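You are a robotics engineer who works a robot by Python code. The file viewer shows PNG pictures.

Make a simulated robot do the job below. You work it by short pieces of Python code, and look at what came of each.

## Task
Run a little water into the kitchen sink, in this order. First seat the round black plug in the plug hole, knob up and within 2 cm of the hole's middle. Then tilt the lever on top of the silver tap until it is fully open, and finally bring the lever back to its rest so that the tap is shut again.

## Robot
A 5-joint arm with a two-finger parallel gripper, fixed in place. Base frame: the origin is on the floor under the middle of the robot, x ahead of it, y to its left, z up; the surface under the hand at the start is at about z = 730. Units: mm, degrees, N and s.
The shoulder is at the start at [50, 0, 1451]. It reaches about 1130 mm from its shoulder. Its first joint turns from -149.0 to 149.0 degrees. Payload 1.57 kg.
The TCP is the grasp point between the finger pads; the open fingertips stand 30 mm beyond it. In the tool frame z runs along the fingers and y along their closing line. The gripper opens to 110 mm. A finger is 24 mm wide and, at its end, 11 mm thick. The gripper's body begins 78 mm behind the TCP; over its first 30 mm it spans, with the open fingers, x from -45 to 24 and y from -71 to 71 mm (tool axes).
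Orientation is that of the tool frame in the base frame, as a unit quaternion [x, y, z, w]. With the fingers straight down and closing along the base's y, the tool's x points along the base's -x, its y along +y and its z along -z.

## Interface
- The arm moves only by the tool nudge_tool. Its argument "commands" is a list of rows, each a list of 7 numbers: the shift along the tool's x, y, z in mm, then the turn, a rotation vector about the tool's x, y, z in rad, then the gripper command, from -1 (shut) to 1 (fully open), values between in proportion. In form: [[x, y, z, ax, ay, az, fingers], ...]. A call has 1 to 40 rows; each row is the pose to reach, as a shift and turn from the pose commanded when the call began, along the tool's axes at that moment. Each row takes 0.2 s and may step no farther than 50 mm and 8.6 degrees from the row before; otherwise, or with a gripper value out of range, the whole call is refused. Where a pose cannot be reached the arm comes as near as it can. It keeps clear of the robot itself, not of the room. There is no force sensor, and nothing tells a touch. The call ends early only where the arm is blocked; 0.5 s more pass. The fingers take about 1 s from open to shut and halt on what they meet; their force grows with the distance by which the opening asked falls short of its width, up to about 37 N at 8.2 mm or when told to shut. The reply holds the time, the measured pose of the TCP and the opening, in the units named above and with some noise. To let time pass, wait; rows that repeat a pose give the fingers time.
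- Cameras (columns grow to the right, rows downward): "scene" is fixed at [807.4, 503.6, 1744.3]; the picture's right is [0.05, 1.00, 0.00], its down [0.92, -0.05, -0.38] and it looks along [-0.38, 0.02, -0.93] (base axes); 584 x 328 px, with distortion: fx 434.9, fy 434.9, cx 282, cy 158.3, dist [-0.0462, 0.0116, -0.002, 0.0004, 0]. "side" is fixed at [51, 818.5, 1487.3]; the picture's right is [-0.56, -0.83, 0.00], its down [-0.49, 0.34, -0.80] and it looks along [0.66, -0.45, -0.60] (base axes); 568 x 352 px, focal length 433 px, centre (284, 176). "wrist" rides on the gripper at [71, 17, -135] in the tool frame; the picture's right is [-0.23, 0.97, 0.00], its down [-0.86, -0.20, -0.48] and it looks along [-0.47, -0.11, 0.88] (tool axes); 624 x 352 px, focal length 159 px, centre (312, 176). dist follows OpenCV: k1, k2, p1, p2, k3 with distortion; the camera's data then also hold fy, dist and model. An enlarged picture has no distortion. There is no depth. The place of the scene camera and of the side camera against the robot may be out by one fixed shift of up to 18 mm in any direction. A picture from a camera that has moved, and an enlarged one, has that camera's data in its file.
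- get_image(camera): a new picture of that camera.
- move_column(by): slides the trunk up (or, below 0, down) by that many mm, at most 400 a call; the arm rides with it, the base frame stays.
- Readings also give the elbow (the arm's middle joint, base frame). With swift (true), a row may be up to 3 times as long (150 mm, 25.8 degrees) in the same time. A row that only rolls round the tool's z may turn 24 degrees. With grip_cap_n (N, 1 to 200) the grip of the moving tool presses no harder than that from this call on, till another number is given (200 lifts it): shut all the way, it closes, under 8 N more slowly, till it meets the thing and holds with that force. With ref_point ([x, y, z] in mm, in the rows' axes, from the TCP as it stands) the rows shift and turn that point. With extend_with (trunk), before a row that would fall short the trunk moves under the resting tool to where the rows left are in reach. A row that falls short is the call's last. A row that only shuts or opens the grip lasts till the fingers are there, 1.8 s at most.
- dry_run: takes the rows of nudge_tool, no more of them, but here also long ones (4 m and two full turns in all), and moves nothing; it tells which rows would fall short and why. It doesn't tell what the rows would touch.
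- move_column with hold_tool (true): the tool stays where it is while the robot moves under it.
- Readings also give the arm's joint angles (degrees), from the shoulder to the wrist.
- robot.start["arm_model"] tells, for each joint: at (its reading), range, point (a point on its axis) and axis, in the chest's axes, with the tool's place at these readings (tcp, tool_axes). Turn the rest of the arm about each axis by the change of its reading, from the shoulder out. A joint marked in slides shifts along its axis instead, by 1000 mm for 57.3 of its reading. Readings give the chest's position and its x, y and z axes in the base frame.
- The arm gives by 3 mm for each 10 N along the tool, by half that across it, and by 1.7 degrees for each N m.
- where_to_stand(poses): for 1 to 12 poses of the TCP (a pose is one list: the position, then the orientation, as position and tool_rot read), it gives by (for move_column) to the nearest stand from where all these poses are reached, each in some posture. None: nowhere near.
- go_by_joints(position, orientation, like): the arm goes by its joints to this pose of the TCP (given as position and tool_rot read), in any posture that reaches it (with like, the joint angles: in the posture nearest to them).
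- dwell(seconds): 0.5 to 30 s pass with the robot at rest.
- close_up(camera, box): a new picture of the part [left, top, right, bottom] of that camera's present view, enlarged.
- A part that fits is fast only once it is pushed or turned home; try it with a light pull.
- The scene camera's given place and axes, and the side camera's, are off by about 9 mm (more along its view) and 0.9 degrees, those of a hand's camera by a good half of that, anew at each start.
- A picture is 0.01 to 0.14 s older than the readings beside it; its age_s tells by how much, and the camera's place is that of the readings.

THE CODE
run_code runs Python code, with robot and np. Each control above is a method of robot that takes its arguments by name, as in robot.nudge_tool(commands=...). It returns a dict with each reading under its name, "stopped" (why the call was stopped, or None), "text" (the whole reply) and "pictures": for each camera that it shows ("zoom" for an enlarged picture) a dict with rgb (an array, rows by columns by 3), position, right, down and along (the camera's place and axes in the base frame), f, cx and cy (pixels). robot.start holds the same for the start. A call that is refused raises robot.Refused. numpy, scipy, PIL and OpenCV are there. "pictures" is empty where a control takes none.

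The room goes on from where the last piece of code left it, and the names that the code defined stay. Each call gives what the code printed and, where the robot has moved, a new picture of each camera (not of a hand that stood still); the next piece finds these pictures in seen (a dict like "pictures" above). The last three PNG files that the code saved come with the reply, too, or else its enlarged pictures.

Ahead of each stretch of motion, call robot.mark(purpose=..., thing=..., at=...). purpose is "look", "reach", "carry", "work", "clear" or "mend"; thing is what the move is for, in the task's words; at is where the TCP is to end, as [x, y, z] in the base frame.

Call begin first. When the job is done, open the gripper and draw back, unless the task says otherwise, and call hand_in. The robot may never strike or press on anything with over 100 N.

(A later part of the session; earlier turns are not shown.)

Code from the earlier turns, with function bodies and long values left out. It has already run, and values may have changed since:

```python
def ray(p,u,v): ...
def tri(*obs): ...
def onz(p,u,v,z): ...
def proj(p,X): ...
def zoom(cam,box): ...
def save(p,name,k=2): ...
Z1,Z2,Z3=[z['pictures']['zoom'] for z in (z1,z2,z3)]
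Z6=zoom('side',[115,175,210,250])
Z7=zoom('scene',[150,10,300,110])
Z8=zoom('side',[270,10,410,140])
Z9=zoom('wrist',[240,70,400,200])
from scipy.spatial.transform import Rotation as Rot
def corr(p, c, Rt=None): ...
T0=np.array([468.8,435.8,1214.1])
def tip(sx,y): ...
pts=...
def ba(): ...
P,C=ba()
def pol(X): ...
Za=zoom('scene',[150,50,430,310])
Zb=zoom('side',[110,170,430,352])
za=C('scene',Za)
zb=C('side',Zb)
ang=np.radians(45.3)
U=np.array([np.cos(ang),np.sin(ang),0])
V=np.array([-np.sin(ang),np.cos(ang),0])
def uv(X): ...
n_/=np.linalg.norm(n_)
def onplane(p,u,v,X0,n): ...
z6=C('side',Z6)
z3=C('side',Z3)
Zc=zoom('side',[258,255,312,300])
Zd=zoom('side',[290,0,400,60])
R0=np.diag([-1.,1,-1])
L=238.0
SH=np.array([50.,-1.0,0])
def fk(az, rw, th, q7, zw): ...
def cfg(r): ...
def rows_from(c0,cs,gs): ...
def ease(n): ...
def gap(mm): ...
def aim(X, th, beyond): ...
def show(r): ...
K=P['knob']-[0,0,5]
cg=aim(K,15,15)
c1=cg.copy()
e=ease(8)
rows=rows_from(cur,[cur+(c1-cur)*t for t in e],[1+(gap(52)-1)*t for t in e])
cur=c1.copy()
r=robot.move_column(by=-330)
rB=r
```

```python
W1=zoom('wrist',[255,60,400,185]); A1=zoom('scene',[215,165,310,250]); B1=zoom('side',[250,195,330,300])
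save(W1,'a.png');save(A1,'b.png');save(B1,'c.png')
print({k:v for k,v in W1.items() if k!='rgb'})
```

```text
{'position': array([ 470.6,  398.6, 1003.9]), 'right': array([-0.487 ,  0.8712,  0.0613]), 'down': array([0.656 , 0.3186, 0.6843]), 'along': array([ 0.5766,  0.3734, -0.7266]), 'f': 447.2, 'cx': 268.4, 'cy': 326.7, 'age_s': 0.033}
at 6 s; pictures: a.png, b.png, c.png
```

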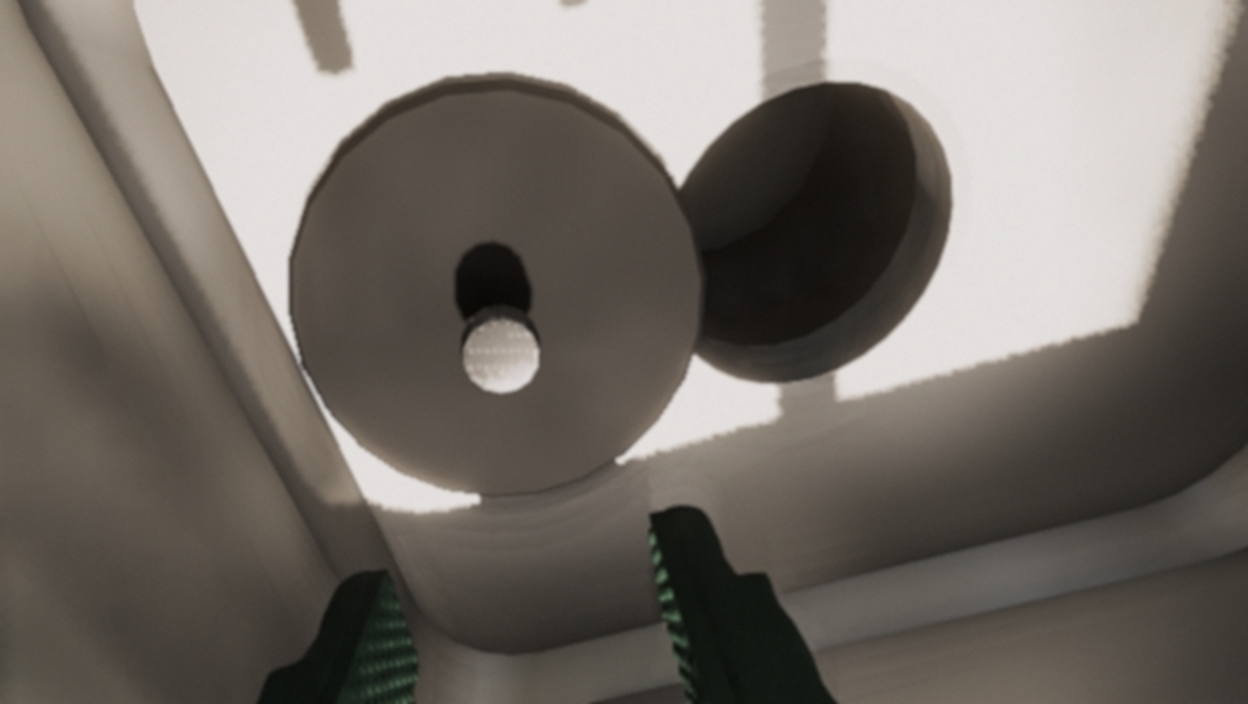

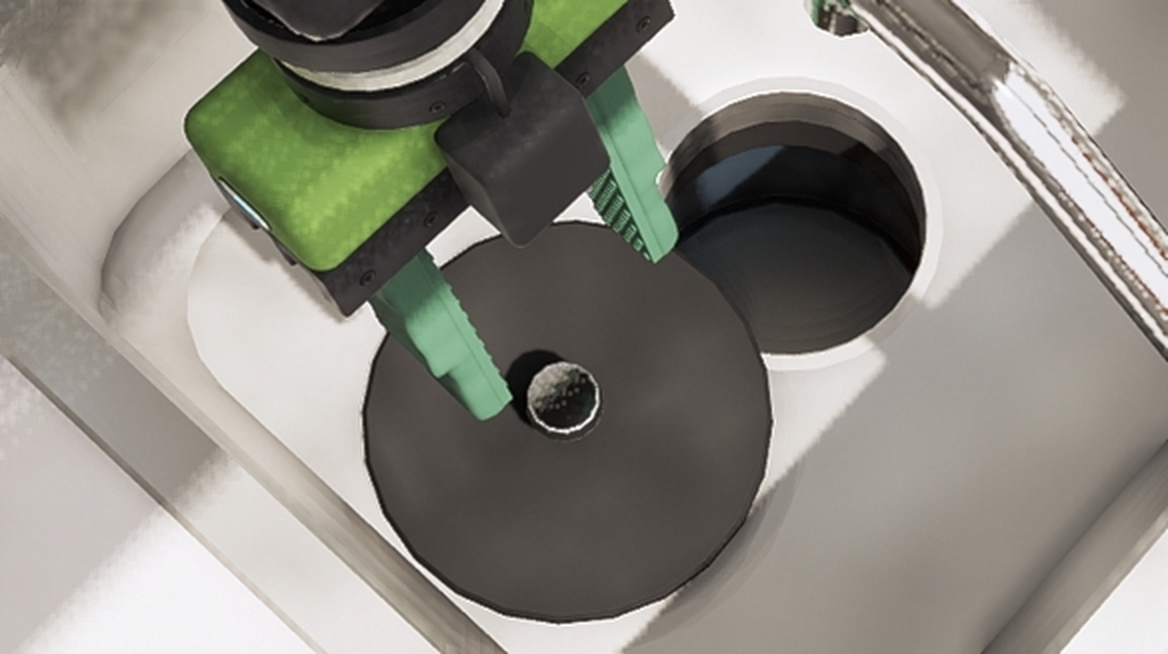

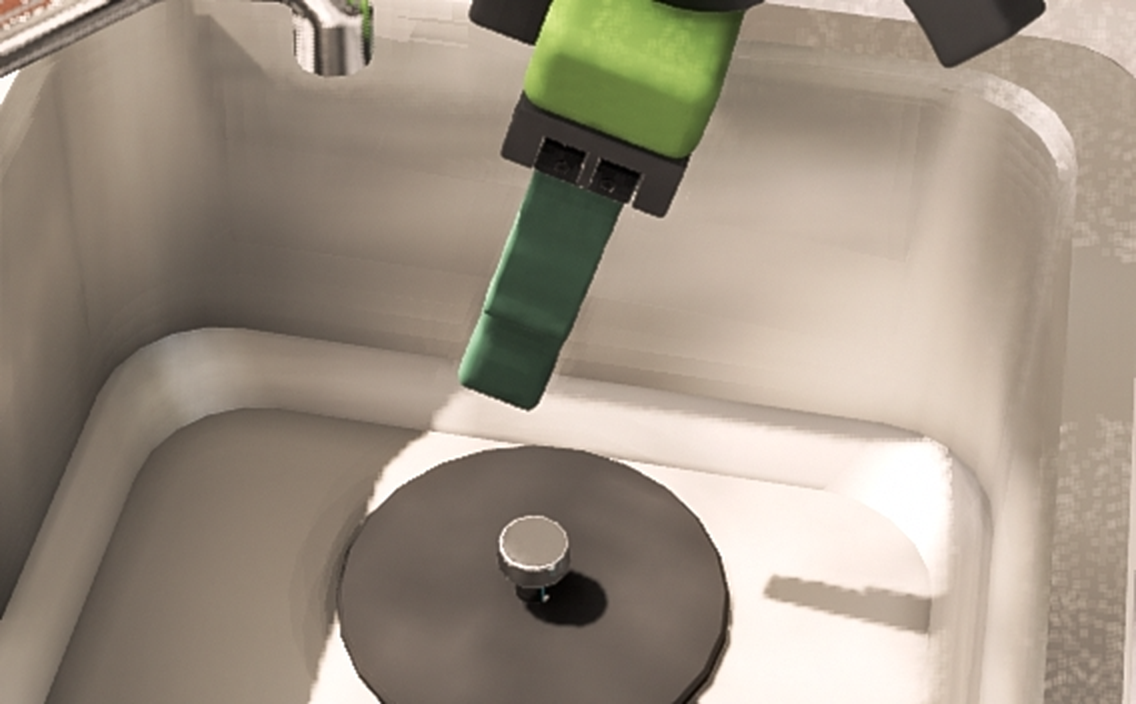

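```python
B2=zoom('side',[260,85,568,260]); A2=zoom('scene',[60,0,320,220])
save(B2,'a.png');save(A2,'b.png')
```

```text
at 6 s; pictures: a.png, b.png
```

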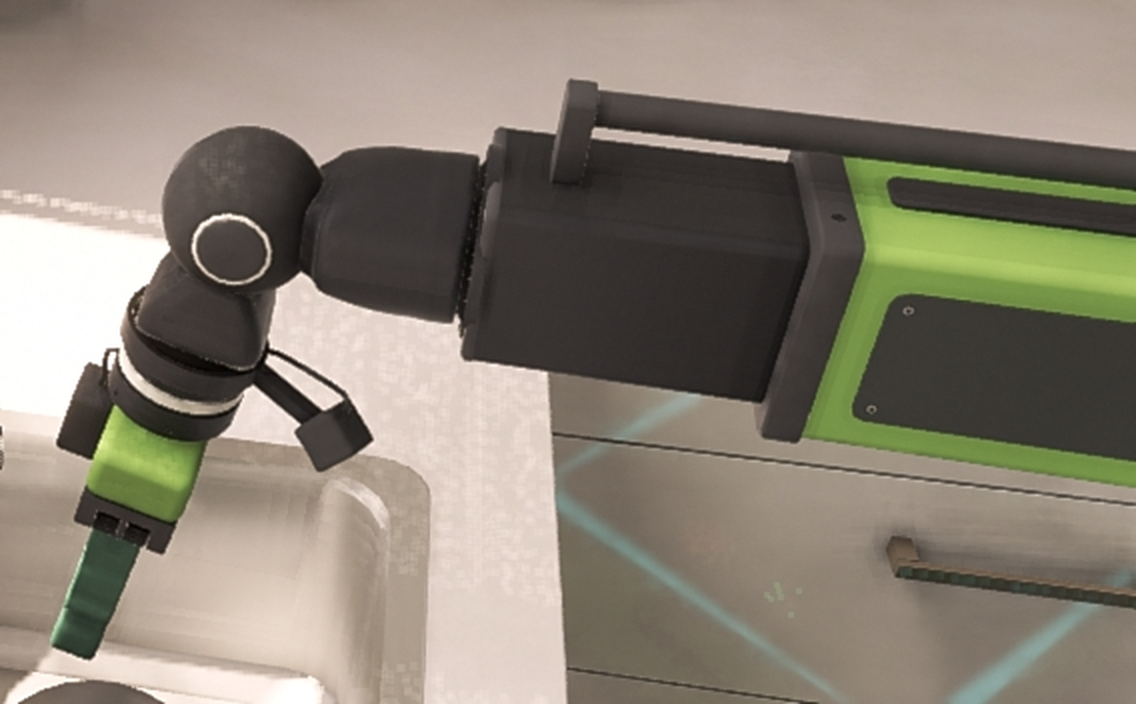

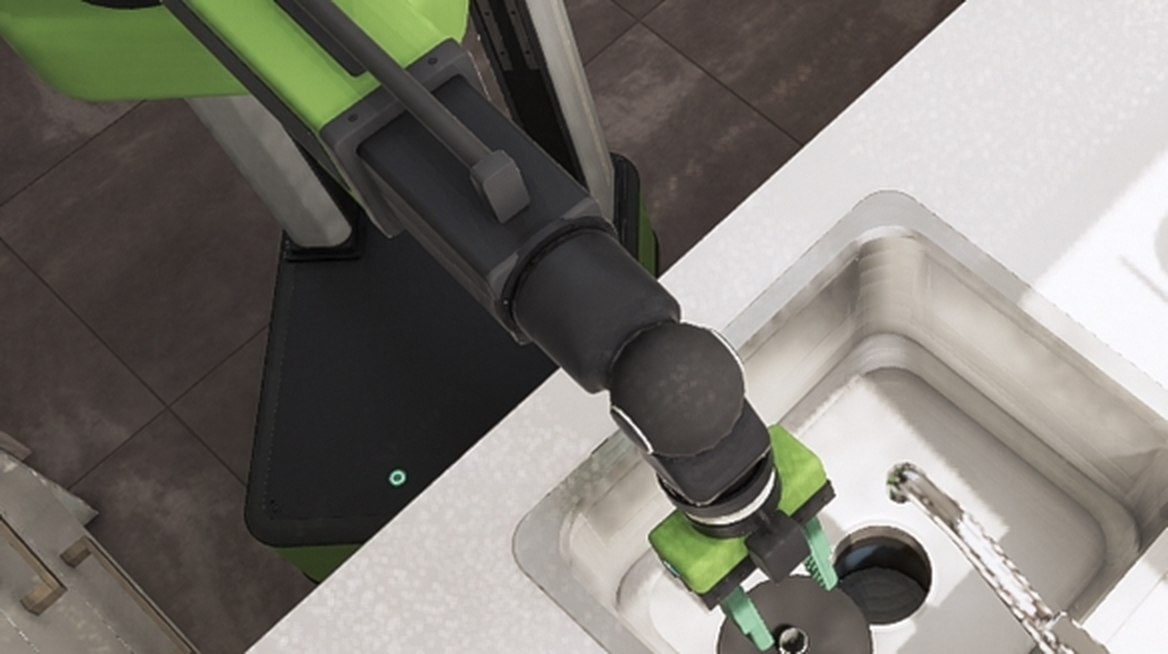

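```python
def tp(r,x,y,z):
    return np.array(r['position'])+Rot.from_quat(r['tool_rot']).as_matrix()@[x,y,z]
hw=10.5
def tip(sx,y): return T0+np.array([sx*hw,y,-30])
known=[('scene',Z7,860/2,528/2,tip(1,55.1)),('scene',Z7,375/2,551/2,tip(1,-55.1)),
 ('side',Z8,405/2,644/2,tip(-1,55.1)),('side',Z8,677/2,497/2,tip(1,-55.1)),('side',Z8,733/2,529/2,tip(-1,-55.1)),
 ('wrist',Z9,305/2,521/2,tip(-1,-55.1)),('wrist',Z9,343/2,607/2,tip(1,-55.1)),('wrist',Z9,833/2,410/2,tip(-1,55.1)),('wrist',Z9,836/2,497/2,tip(1,55.1)),
 ('wrist',W1,385/2,570/2,tp(rB,-hw,-26,30)),('wrist',W1,651/2,515/2,tp(rB,-hw,26,30)),('wrist',W1,418/2,665/2,tp(rB,hw,-26,30)),
 ('scene',A1,511/2,400/2,tp(rB,-hw,-26,30)),('scene',A1,655/2,263/2,tp(rB,-hw,26,30)),
 ('side',B1,459/2,383/2,tp(rB,-hw,36,30)),('side',B1,533/2,410/2,tp(rB,hw,36,30))]
for c,p,u,v,X in known: print(c,((proj(C(c,p),X)-[u,v])/p['f']*np.linalg.norm(X-p['position'])).round(1))
def circ(p,pix,z):
    X=np.array([onz(p,u/2,v/2,z)[:2] for u,v in pix])
    A=np.c_[2*X,np.ones(len(X))];s=np.linalg.lstsq(A,(X**2).sum(1),rcond=None)[0]
    return np.array([s[0],s[1],z]),np.sqrt(s[2]+s[0]**2+s[1]**2)
holeW=[(690,175),(760,103),(840,82),(910,103),(951,190),(920,300),(850,365),(780,382),(710,362)]
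plugW=[(293,280),(335,165),(420,103),(500,90),(620,135),(700,270),(690,360),(615,462),(510,494),(400,465),(310,375)]
w1=C('wrist',W1)
hc,hr=circ(w1,holeW,730);pc,pr=circ(w1,plugW,735);print(hc,hr,pc,pr)
pts['knob']=[('scene',A1,563/2,397/2),('side',B1,534/2,542/2),('wrist',Z9,638/2,373/2),('wrist',W1,501/2,355/2)]
pts['hole']=pts['hole'][:3]+[('wrist',W1,*proj(w1,hc))]
pts['plug']=pts['plug'][:3]+[('wrist',W1,*proj(w1,pc))]
P,C=ba()
for c,p,u,v,X in known: print(c,((proj(C(c,p),X)-[u,v])/p['f']*np.linalg.norm(X-p['position'])).round(1))
for n in ('knob','hole','plug'):
    print(n,[((proj(C(c,p),P[n])-[u,v])/p['f']*np.linalg.norm(P[n]-p['position'])).round(1) for c,p,u,v in pts[n]])
```

```text
scene [-0.3 -1.4]
scene [-0.  -1.3]
side [-0.6 -0.3]
side [0.2 0.2]
side [-0.8 -0.5]
wrist [0.6 0.1]
wrist [-0.  -0.6]
wrist [-0.9 -0.6]
wrist [0.4 1. ]
wrist [ 8.6 18.4]
wrist [ 3.4 19. ]
wrist [ -4.5 -19.9]
scene [2.1 1. ]
scene [0.3 2.5]
side [-1.5  4.1]
side [-3.1  3.9]
[503.42306553 530.78832163 730.        ] 43.1199592050031 [564.55578896 459.11724542 735.        ] 61.62424702385773
cost 1188.8839353194376 
 [[-1.94  1.09 -4.2  -0.35  0.5   0.15]
 [ 1.26 -0.16  3.26 -0.41 -0.13 -0.02]
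 [ 1.96  1.08 -6.09  0.24  0.08  0.72]] [  5.8 -11.8   1.7]
knob [563.9 459.8 758.1] [0.7 0.6 1.5]
hole [502.1 534.7 727.4] [0.7 0.7 1.5]
plug [563.4 460.8 730.7] [0.7 0.6 1.6]
cap [ 690.5  688.7 1009. ] [1.6 1.1 1.8]
root [ 687.8  685.8 1012.1] [1.6 1.1 1.8]
ltip [ 625.5  623.7 1014.3] [1.3 1.  1.6]
base [691.  690.  901.4] [1.5 1.  2. ]
outlet [ 539.7  537.2 1014.4] [1.  0.8 1.3]
sptop [ 572.9  571.  1047.8] [1.1 0.9 1.4]
scene [-0.7 -0.2]
scene [ 0.4 -0.1]
side [0.  0.1]
side [ 0.3 -0.1]
side [-0.7 -0.7]
wrist [ 1.2 -1.4]
wrist [ 0.5 -2.6]
wrist [-3.7 -2.9]
wrist [-2.1 -1.8]
wrist [ 8.3 16.2]
wrist [ 1.7 16.5]
wrist [ -4.8 -21.6]
scene [ 0.3 -0.7]
scene [-1.9  0.9]
side [1.1 1.3]
side [-0.6  0.9]
knob [array([0. , 0.7]), array([-0. , -0.8]), array([ 0.2, -1.3]), array([-0.1, -0. ])]
hole [array([ 1.4, -0.6]), array([-1.3, -1.1]), array([-0.8, -0.6]), array([-1., -1.])]
plug [array([ 0.7, -0.4]), array([-0.3, -0.6]), array([0.7, 1.5]), array([-0.1, -2.1])]
at 6 s; pictures: none, as the robot has not moved
```

```python
known[9:12]=[('wrist',W1,385/2,570/2,tp(rB,hw,-26,30)),('wrist',W1,651/2,515/2,tp(rB,hw,26,30)),('wrist',W1,418/2,665/2,tp(rB,-hw,-26,30))]
P,C=ba()
for c,p,u,v,X in known: print(c,((proj(C(c,p),X)-[u,v])/p['f']*np.linalg.norm(X-p['position'])).round(1))
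for n in ('knob','hole','plug'):
    print(n,[((proj(C(c,p),P[n])-[u,v])/p['f']*np.linalg.norm(P[n]-p['position'])).round(1) for c,p,u,v in pts[n]])
rr=robot.get_image(camera='wrist'); print(rr['text'])
print('tip centre',tp(rB,0,0,30),'pt15',tp(rB,0,0,15))
# hand camera box
b2=C('side',B2)
Rb=Rot.from_quat(rB['tool_rot']).as_matrix()
for u,v in [(372,438),(320,470),(350,398),(164,205),(250,126)]:
    X=onplane(b2,u/2,v/2,tp(rB,0,25 if u>300 else 0,0),Rb[:,1]);print(uv(X),(Rb.T@(X-rB['position'])).round(0))
```

```text
cost 33.554897137919525 
 [[-1.21  0.44 -3.32 -0.46  0.39  0.08]
 [ 1.45 -0.74  4.31 -0.43 -0.12 -0.08]
 [ 0.81 -2.79 -0.48  0.01  0.33  0.11]] [  5.  -11.1   2. ]
knob [564.  459.3 757. ] [0.7 0.6 1.5]
hole [502.6 533.3 724.8] [0.7 0.7 1.5]
plug [563.6 460.2 729.7] [0.7 0.6 1.6]
cap [ 690.   688.7 1008.9] [1.6 1.1 1.8]
root [ 687.3  685.8 1012. ] [1.6 1.1 1.8]
ltip [ 625.2  623.7 1014.1] [1.3 1.  1.6]
base [690.6 690.  901.1] [1.5 1.  2. ]
outlet [ 539.6  537.1 1014.3] [1.  0.8 1.3]
sptop [ 572.7  571.  1047.7] [1.1 0.9 1.4]
scene [-0.7 -0.1]
scene [ 0.3 -0.1]
side [-0.   0.1]
side [ 0.3 -0.1]
side [-0.7 -0.7]
wrist [-0.3  0.8]
wrist [-0.8  0.1]
wrist [-1.2 -0.2]
wrist [0.1 1.5]
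wrist [1.6 0.1]
wrist [-0.6 -0.2]
wrist [ 0.9 -1.2]
scene [ 0.5 -0.9]
scene [-1.6  0.7]
side [0.9 1.1]
side [-0.8  0.7]
knob [array([-0.1,  0.6]), array([ 0.1, -0.6]), array([ 0.1, -1. ]), array([0.1, 0. ])]
hole [array([0.7, 0.2]), array([-0.7, -0.8]), array([-0.4,  0.1]), array([ 0.1, -1.2])]
plug [array([ 0.7, -0.4]), array([-0.3, -0.5]), array([0.6, 1.9]), array([ 0.2, -2.3])]
taken
tip centre [564.55891518 461.85826517 861.33130063] pt15 [561.67945759 459.22913258 875.81565031]
[ 553.9   -8.1 1027.5] [  90.   25. -166.]
[ 575.3   -9.3 1004.1] [  76.   25. -138.]
[ 565.8   -8.8 1048.1] [  73.   25. -183.]
[ 655.7  -39.5 1119.5] [ -34.   -0. -228.]
[ 620.3  -37.4 1163.3] [ -11.   -0. -280.]
at 6 s; pictures: none, as the robot has not moved
```

```python
robot.mark(purpose='reach',thing='round black plug',at=[559,456.5,771.5])
r=robot.move_column(by=-119);show(r);cur[4]-=119;rC=r
W2=zoom('wrist',[255,110,375,215]); A3=zoom('scene',[215,165,310,250]); B3=zoom('side',[255,240,320,310])
save(W2,'a.png');save(A3,'b.png');save(B3,'c.png')
```

```text
clock: 8.1
position: [558.9, 455.1, 772.2]
tool_rot: [-0.354, 0.926, 0.048, 0.122]
finger_gap: 52.1
joint angles: [-41.8, 0.0, 0.0, 5.8, 0.2, -74.9, -0.1]
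elbow: [437.4, 349.2, 1003.8]
trunk travel left (down, up): [-497.0, 473.0]
chest position: [-0.9, 0.7, 1002.0]
chest axes: [[1.0, 0.0, 0.0001], [0.0, 1.0, 0.0], [-0.0001, 0.0, 1.0]]
cfg [ 4.1800e+01  6.2141e+02  1.5100e+01 -1.0000e-01  1.0021e+03] fk [559.5 454.5 772.3]
at 8 s; pictures: scene, wrist, side, a.png, b.png, c.png
```

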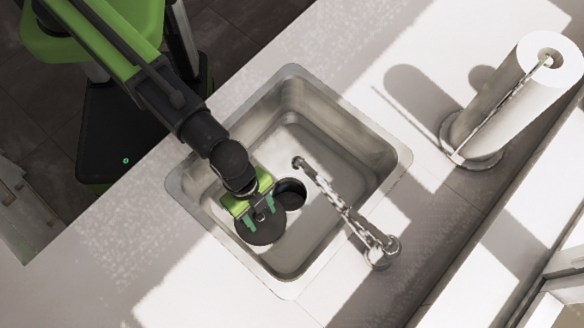

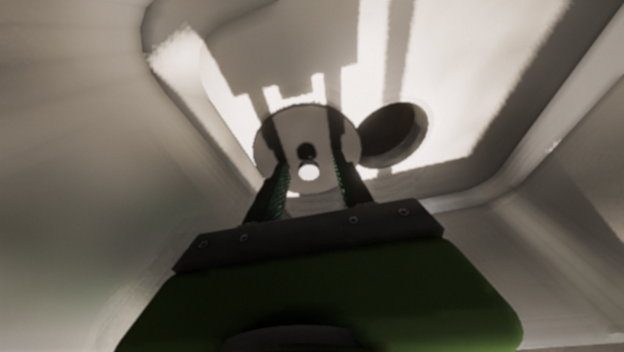

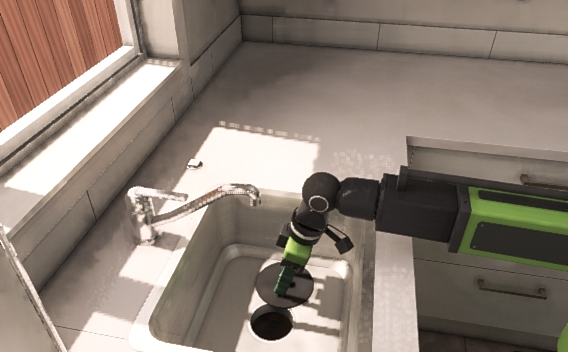

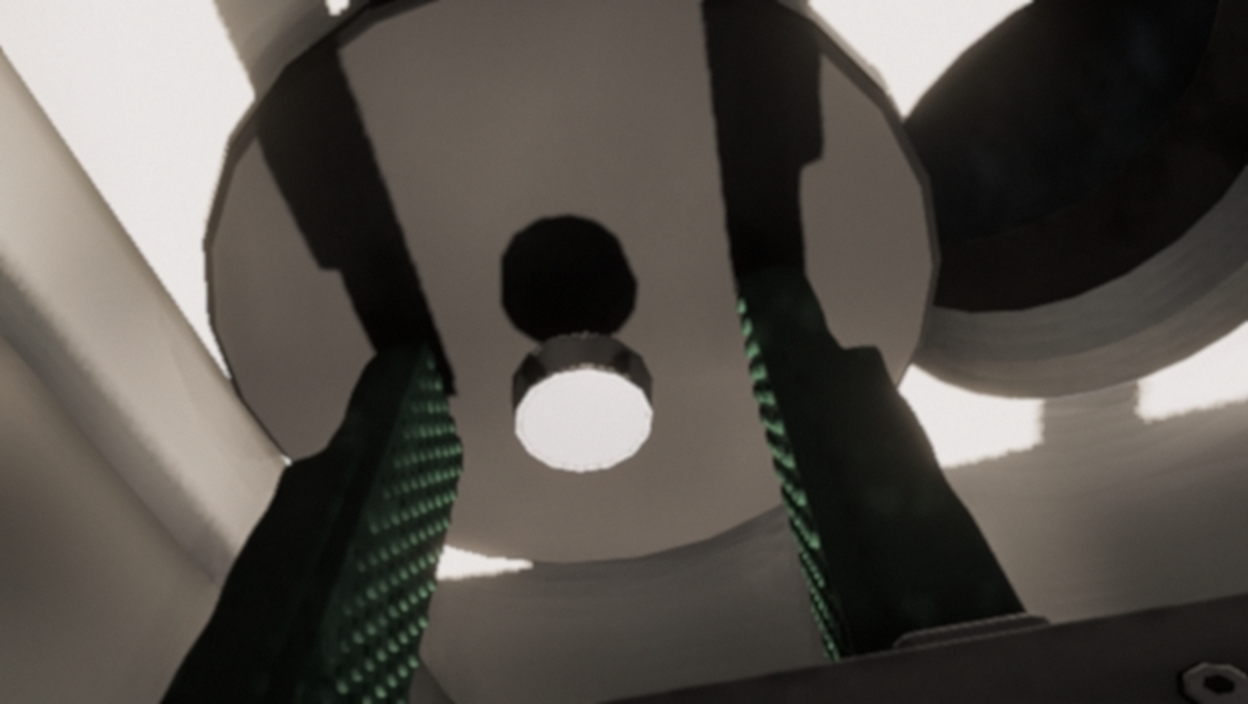

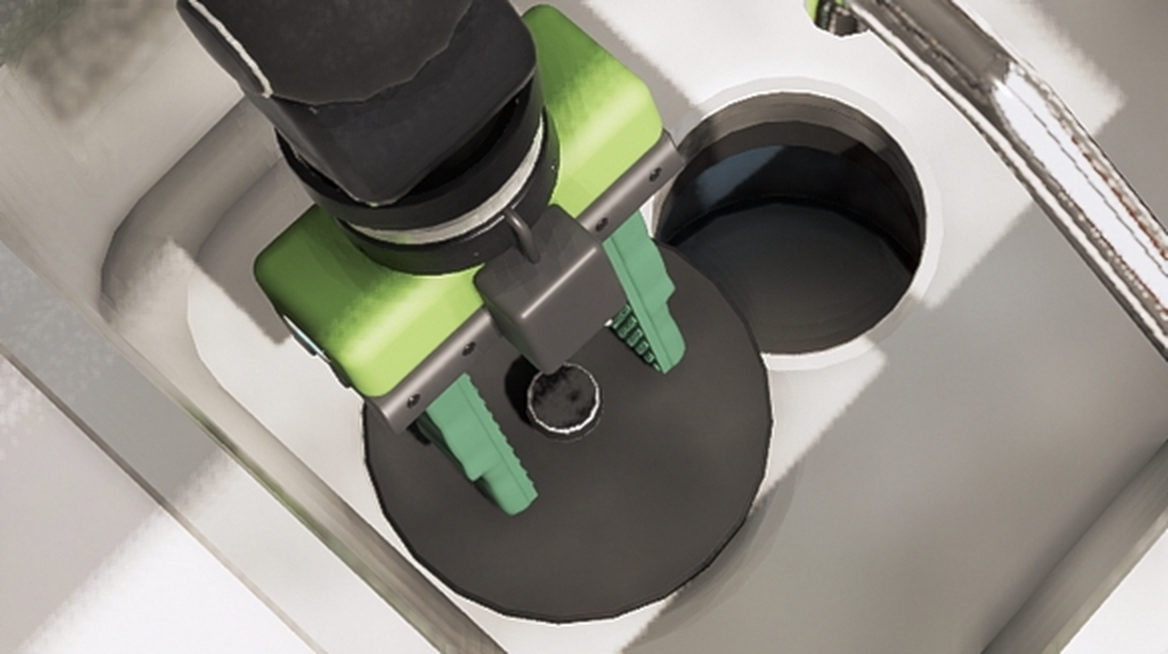

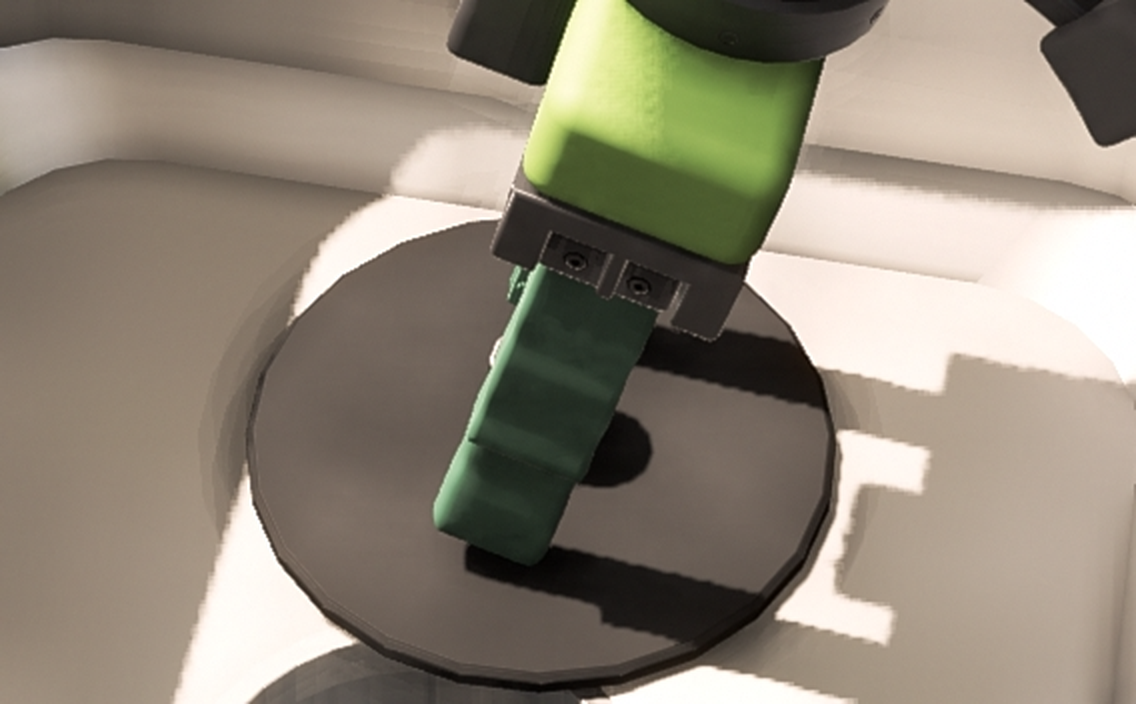

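```python
r=robot.nudge_tool(commands=[[0,0,0,0,0,0,-1]],grip_cap_n=25);show(r);rD=r
print(r['stopped'])
if 15<r['finger_gap']<28:
    robot.mark(purpose='carry',thing='round black plug',at=[500,530,772])
    r=robot.move_column(by=20);show(r);cur[4]+=20;rE=r
W3=zoom('wrist',[245,85,440,205]); A4=zoom('scene',[215,165,310,250]); B4=zoom('side',[240,240,325,345])
save(W3,'a.png');save(A4,'b.png');save(B4,'c.png')
```

```text
clock: 9.6
position: [558.8, 456.2, 772.4]
tool_rot: [-0.354, 0.926, 0.047, 0.121]
finger_gap: 22.8
joint angles: [-41.7, 0.0, 0.0, 5.8, 0.2, -75.0, -0.1]
elbow: [437.4, 349.2, 1003.8]
joints allow a turn about the tool's z of: [170.0, -170.0]
trunk travel left (down, up): [-497.0, 473.0]
chest position: [-0.9, 0.7, 1002.2]
chest axes: [[1.0, 0.0, 0.0001], [0.0, 1.0, 0.0], [-0.0001, 0.0, 1.0]]
cfg [ 4.1700e+01  6.2141e+02  1.5000e+01 -1.0000e-01  1.0023e+03] fk [560.  453.4 772.4]
None
clock: 10.5
position: [557.6, 455.5, 792.9]
tool_rot: [-0.354, 0.926, 0.047, 0.121]
finger_gap: 22.8
joint angles: [-41.8, 0.0, 0.0, 5.8, 0.2, -75.0, -0.1]
elbow: [439.7, 346.5, 1023.8]
trunk travel left (down, up): [-517.0, 453.0]
chest position: [0.7, 0.4, 1023.6]
chest axes: [[1.0, 0.0, 0.0001], [0.0, 1.0, -0.0001], [-0.0001, 0.0001, 1.0]]
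cfg [ 4.1800e+01  6.2141e+02  1.5000e+01 -1.0000e-01  1.0237e+03] fk [559.2 454.2 793.8]
at 10 s; pictures: scene, wrist, side, a.png, b.png, c.png
```

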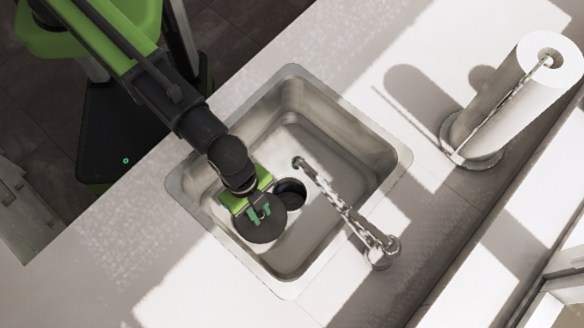

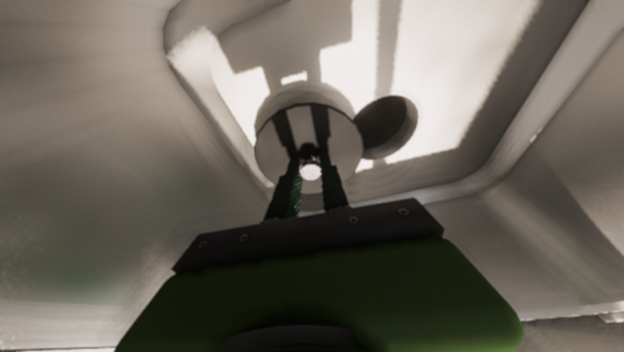

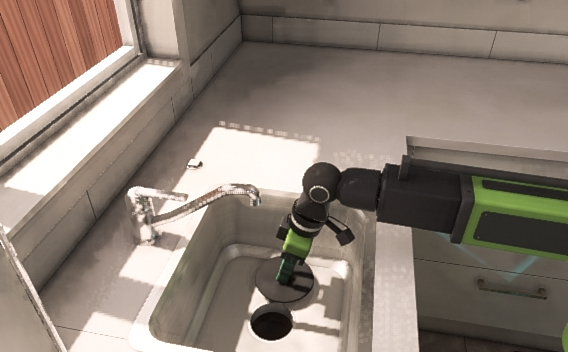

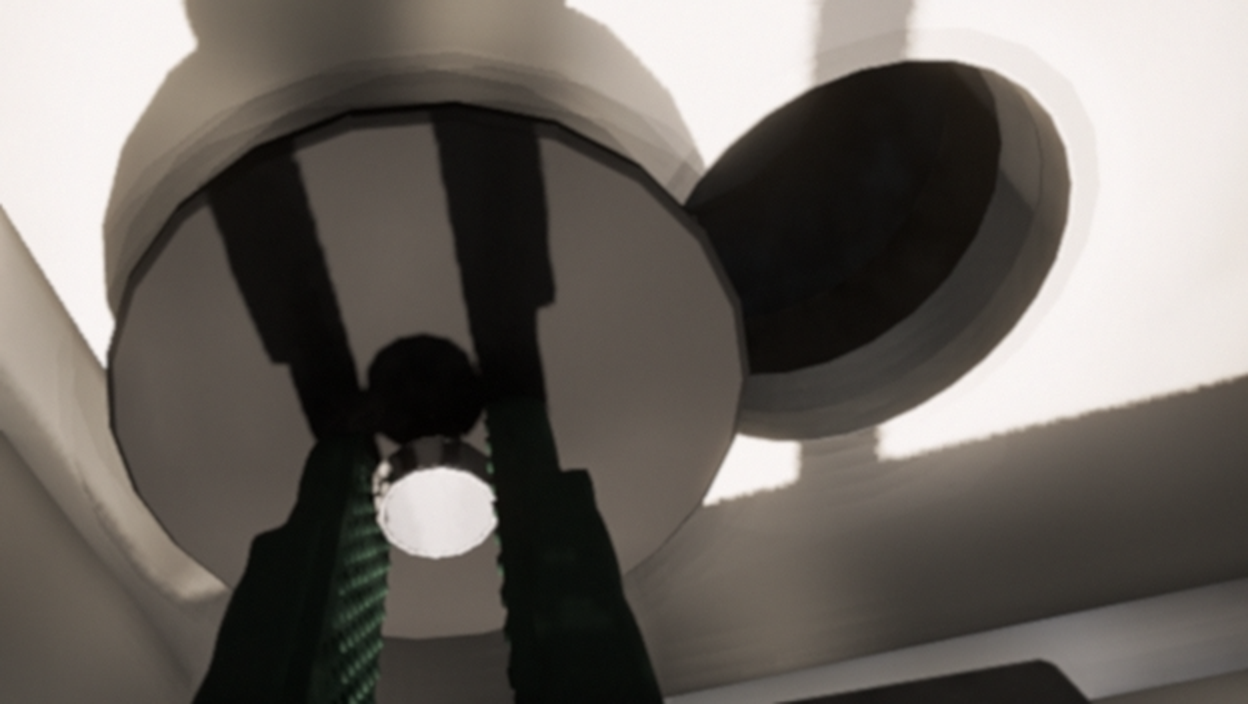

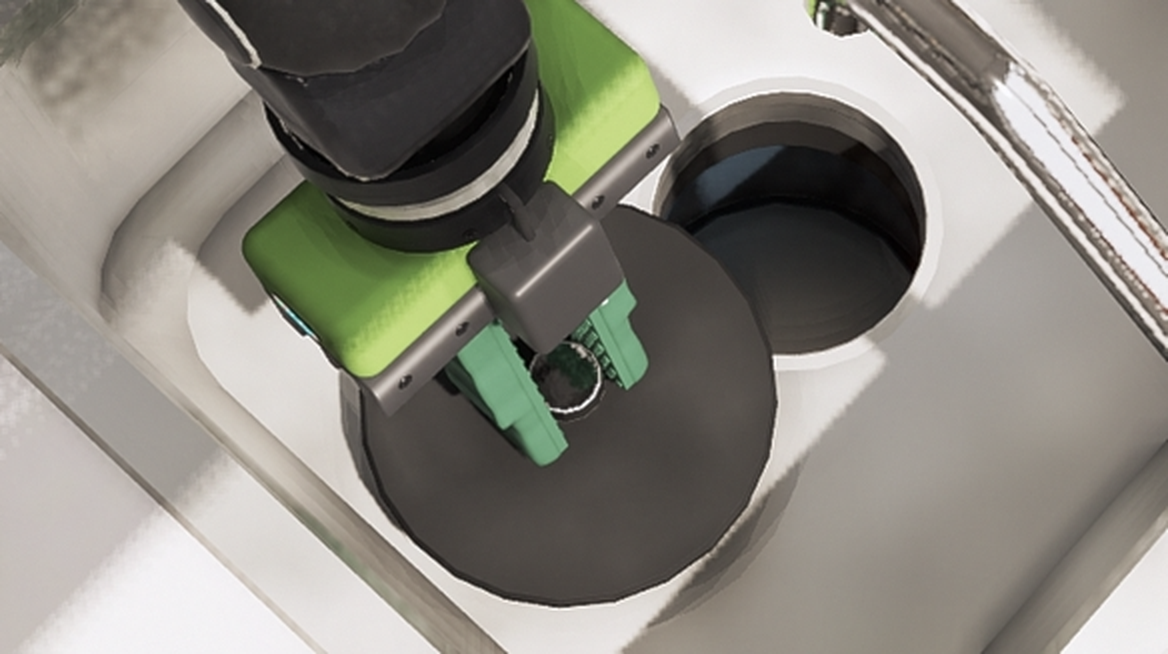

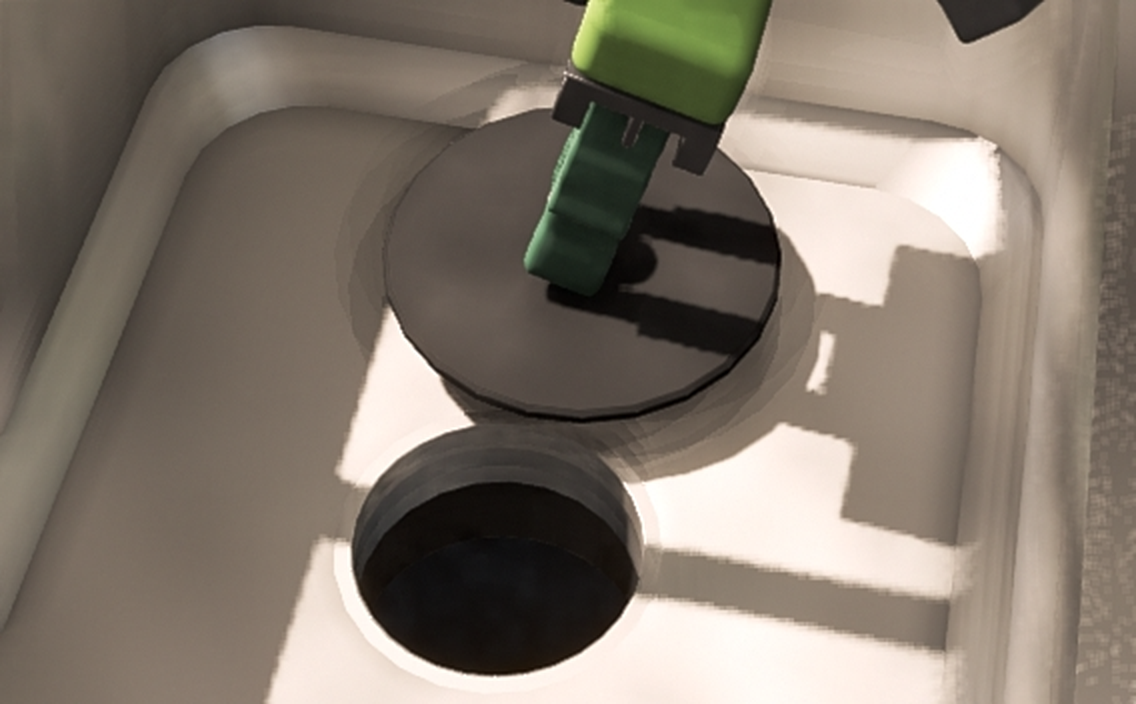

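```python
a4=C('scene',A4);b4=C('side',B4)
h1=circ(a4,[(668,165),(720,110),(790,92),(870,113),(927,200),(912,290),(860,340),(800,354)],726)
h2=circ(b4,[(352,550),(385,470),(490,425),(600,462),(642,550),(600,640),(495,675),(390,635)],726)
h3=circ(C('wrist',W3),[(700,185),(800,98),(930,60),(1030,92),(1070,185),(1020,310),(900,415),(790,440)],726)
print(h1,h2,h3)
p1=circ(a4,[(365,450),(420,552),(555,604),(690,565),(762,470),(775,400),(745,295),(690,235)],751)
p2=circ(b4,[(385,265),(420,165),(500,120),(750,180),(778,265),(725,365),(590,412),(450,372)],751)
print(p1,p2)
H=(h1[0]+h2[0]+h3[0])/3; Pn=(p1[0]+p2[0])/2
d=np.array(pol(H)[:2])-np.array(pol(Pn)[:2]);print(H,Pn,d)
def pol2(X): D=np.array(X)-SH;return np.array([np.degrees(np.arctan2(D[1],D[0])),np.hypot(D[0],D[1])])
d=pol2(H)-pol2(Pn)
c2=cur.copy();c2[:2]+=d
rows=rows_from(cur,[cur+(c2-cur)*t for t in ease(6)],[-1]*6)
print(c2,fk(*c2)[0],robot.dry_run(commands=rows)['text'])
assert abs(d[0]-7.8)<0.6 and abs(d[1]-10)<6
r=robot.nudge_tool(commands=rows);show(r);cur=c2;rF=r
A5=zoom('scene',[240,150,335,235]); B5=zoom('side',[228,262,320,352]);W5=zoom('wrist',[235,75,395,205])
save(W5,'a.png');save(A5,'b.png');save(B5,'c.png')
```

```text
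(array([502.14564191, 534.0113568 , 726.        ]), np.float64(44.08340993314841)) (array([503.1079861 , 532.45488035, 726.        ]), np.float64(43.50858494793866)) (array([503.47050927, 531.632242  , 726.        ]), np.float64(43.156590108653646))
(array([562.04922889, 460.4376477 , 751.        ]), np.float64(63.626693362653334)) (array([564.86934492, 459.94723733, 751.        ]), np.float64(62.85978772937501))
[502.90804576 532.69949305 726.        ] [563.4592869  460.19244252 751.        ] [9.7 7.7]
[  49.53637363  631.94313957   15.            0.         1023.        ] [500.08465698 526.65936703 793.10965334] every row is in reach
clock: 12.1
position: [501.1, 528.1, 792.6]
tool_rot: [-0.415, 0.9, 0.056, 0.121]
finger_gap: 22.8
joint angles: [-49.6, 0.0, 0.0, 6.4, 0.0, -74.7, 0.1]
elbow: [392.4, 406.3, 1023.0]
joints allow a turn about the tool's z of: [170.0, -170.0]
trunk travel left (down, up): [-517.0, 453.0]
chest position: [0.2, -0.9, 1021.7]
chest axes: [[1.0, 0.0, 0.0001], [0.0, 1.0, 0.0], [-0.0001, 0.0, 1.0]]
cfg [4.9600e+01 6.3188e+02 1.5300e+01 1.0000e-01 1.0218e+03] fk [500.2 528.  792.2]
at 12 s; pictures: scene, wrist, side, a.png, b.png, c.png
```

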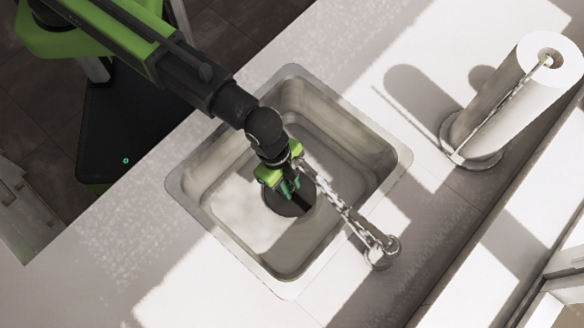

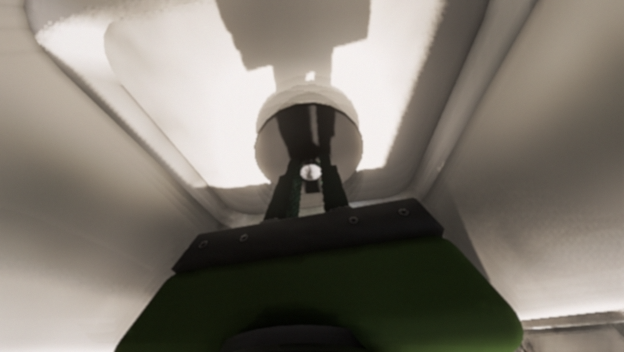

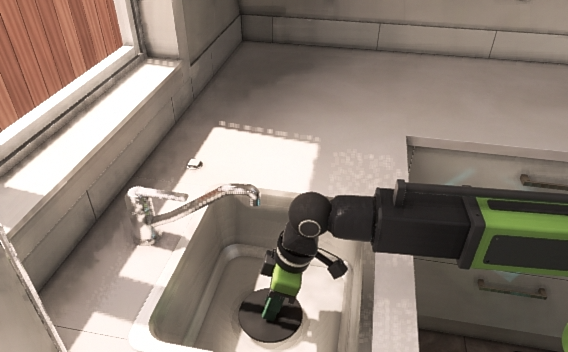

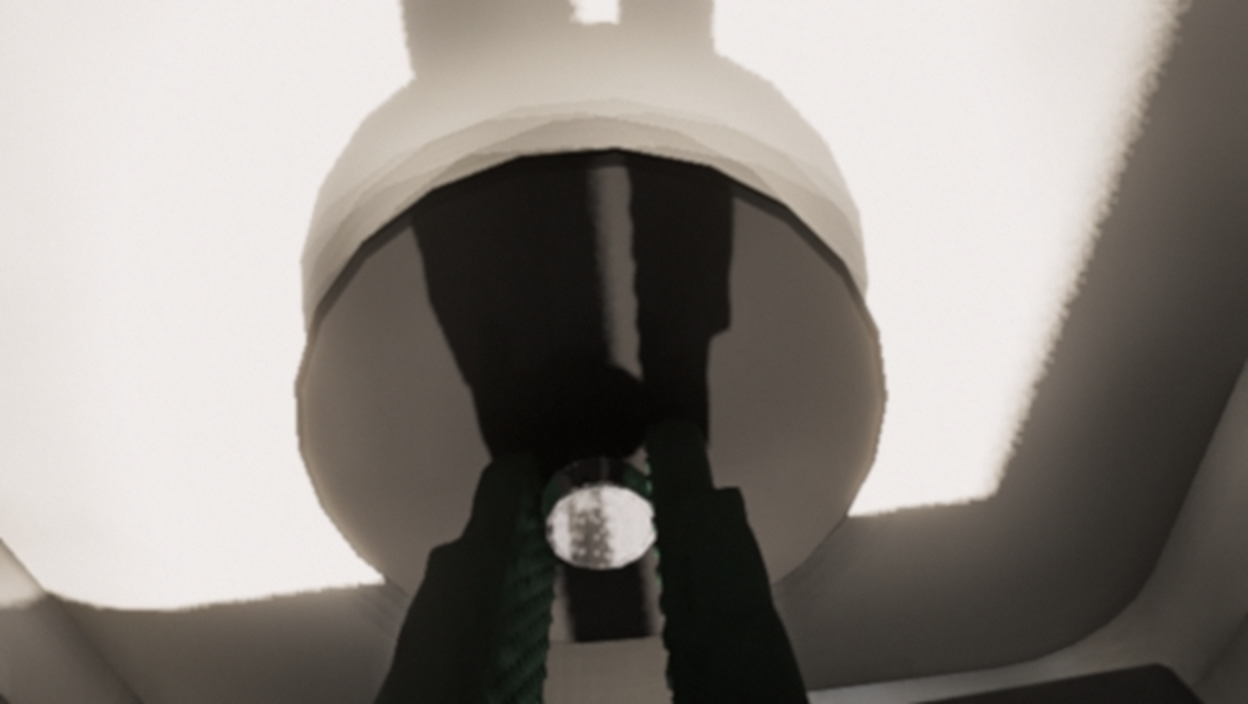

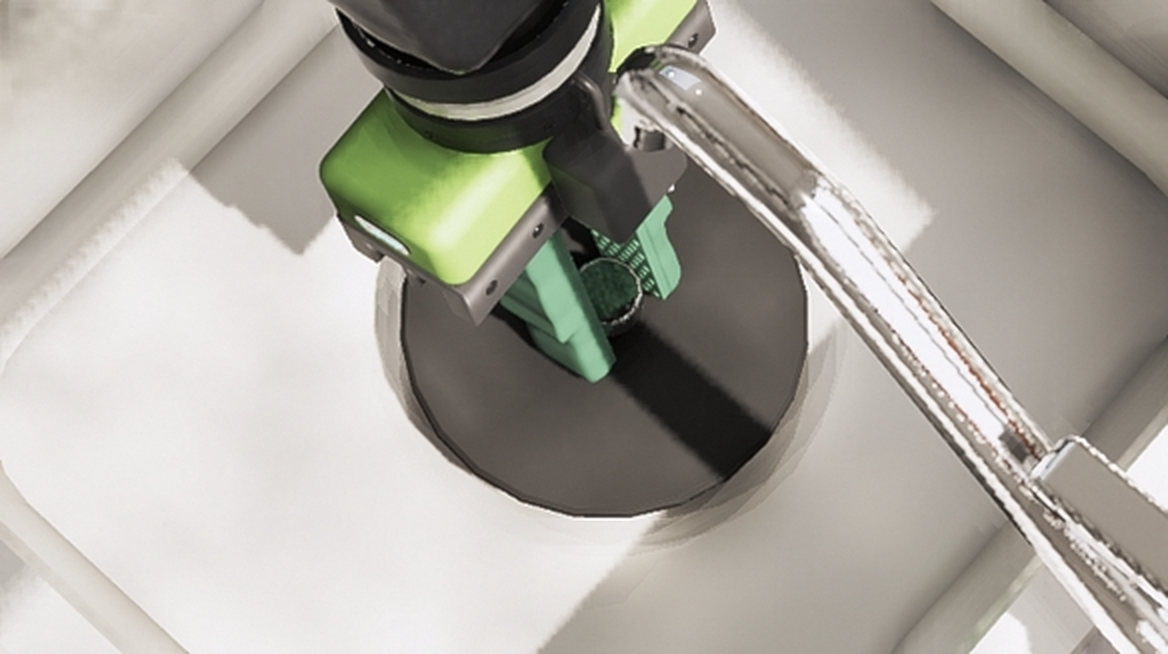

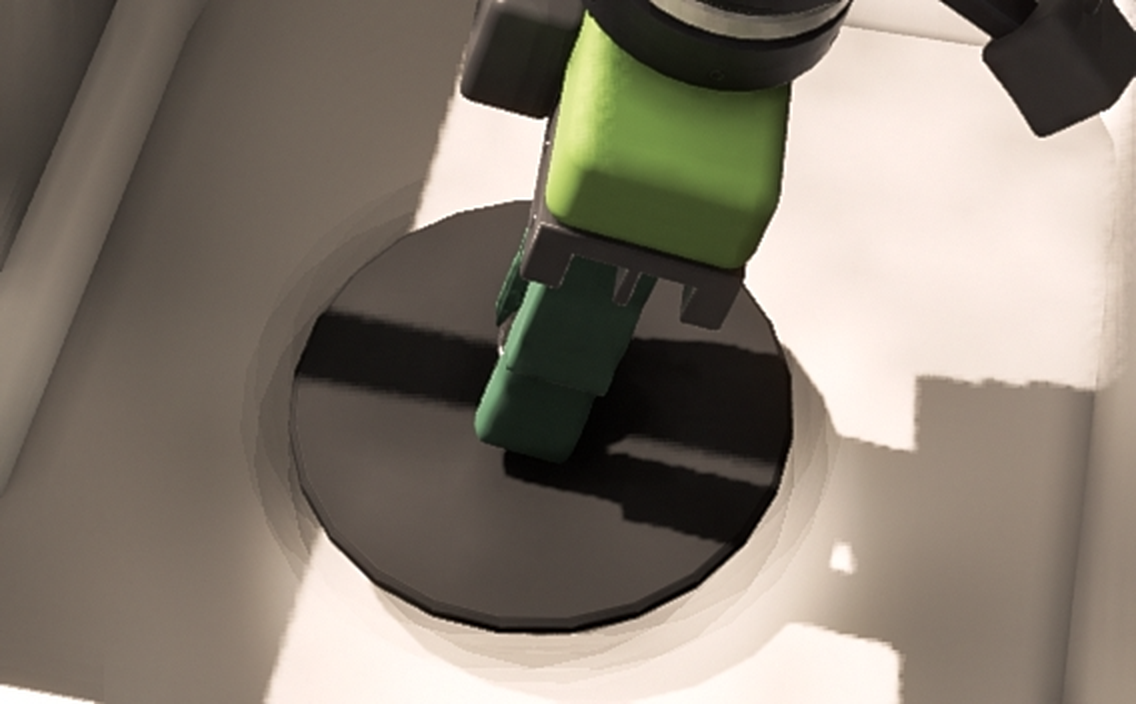

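```python
q1=circ(C('scene',A5),[(403,340),(430,425),(510,494),(595,516),(700,495),(780,422),(807,320),(798,262)],751)
q2=circ(C('side',B5),[(291,430),(320,315),(410,233),(500,202),(772,320),(790,430),(740,540),(660,600),(540,627),(430,605),(330,530)],751)
print(q1,q2,h1,h2)
e=((q1[0]-h1[0])+(q2[0]-h2[0]))[:2]/2;print('offset',e)
assert np.linalg.norm(e)<5
robot.mark(purpose='carry',thing='round black plug',at=[501,528,771])
r=robot.move_column(by=-21.5);show(r);cur[4]-=21.5;rG=r
A6=zoom('scene',[240,150,335,235]); B6=zoom('side',[228,262,320,352]);W6=zoom('wrist',[235,75,395,205])
save(W6,'a.png');save(A6,'b.png');save(B6,'c.png')
```

```text
(array([503.60093573, 534.61515653, 751.        ]), np.float64(63.525982013677606)) (array([505.65764709, 533.11899805, 751.        ]), np.float64(63.5257700973374)) (array([502.14564191, 534.0113568 , 726.        ]), np.float64(44.08340993314841)) (array([503.1079861 , 532.45488035, 726.        ]), np.float64(43.50858494793866))
offset [2.00247741 0.63395872]
clock: 12.9
position: [499.6, 528.1, 773.9]
tool_rot: [-0.415, 0.9, 0.056, 0.123]
finger_gap: 22.8
joint angles: [-49.6, 0.0, 0.0, 6.3, 0.0, -74.5, 0.1]
elbow: [395.1, 400.7, 1000.6]
trunk travel left (down, up): [-496.0, 474.0]
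chest position: [-1.3, -0.8, 1001.4]
chest axes: [[1.0, 0.0, 0.0006], [0.0, 1.0, 0.0004], [-0.0006, -0.0004, 1.0]]
cfg [4.9600e+01 6.3013e+02 1.5500e+01 1.0000e-01 1.0015e+03] fk [499.6 527.3 772.2]
at 13 s; pictures: scene, wrist, side, a.png, b.png, c.png
```

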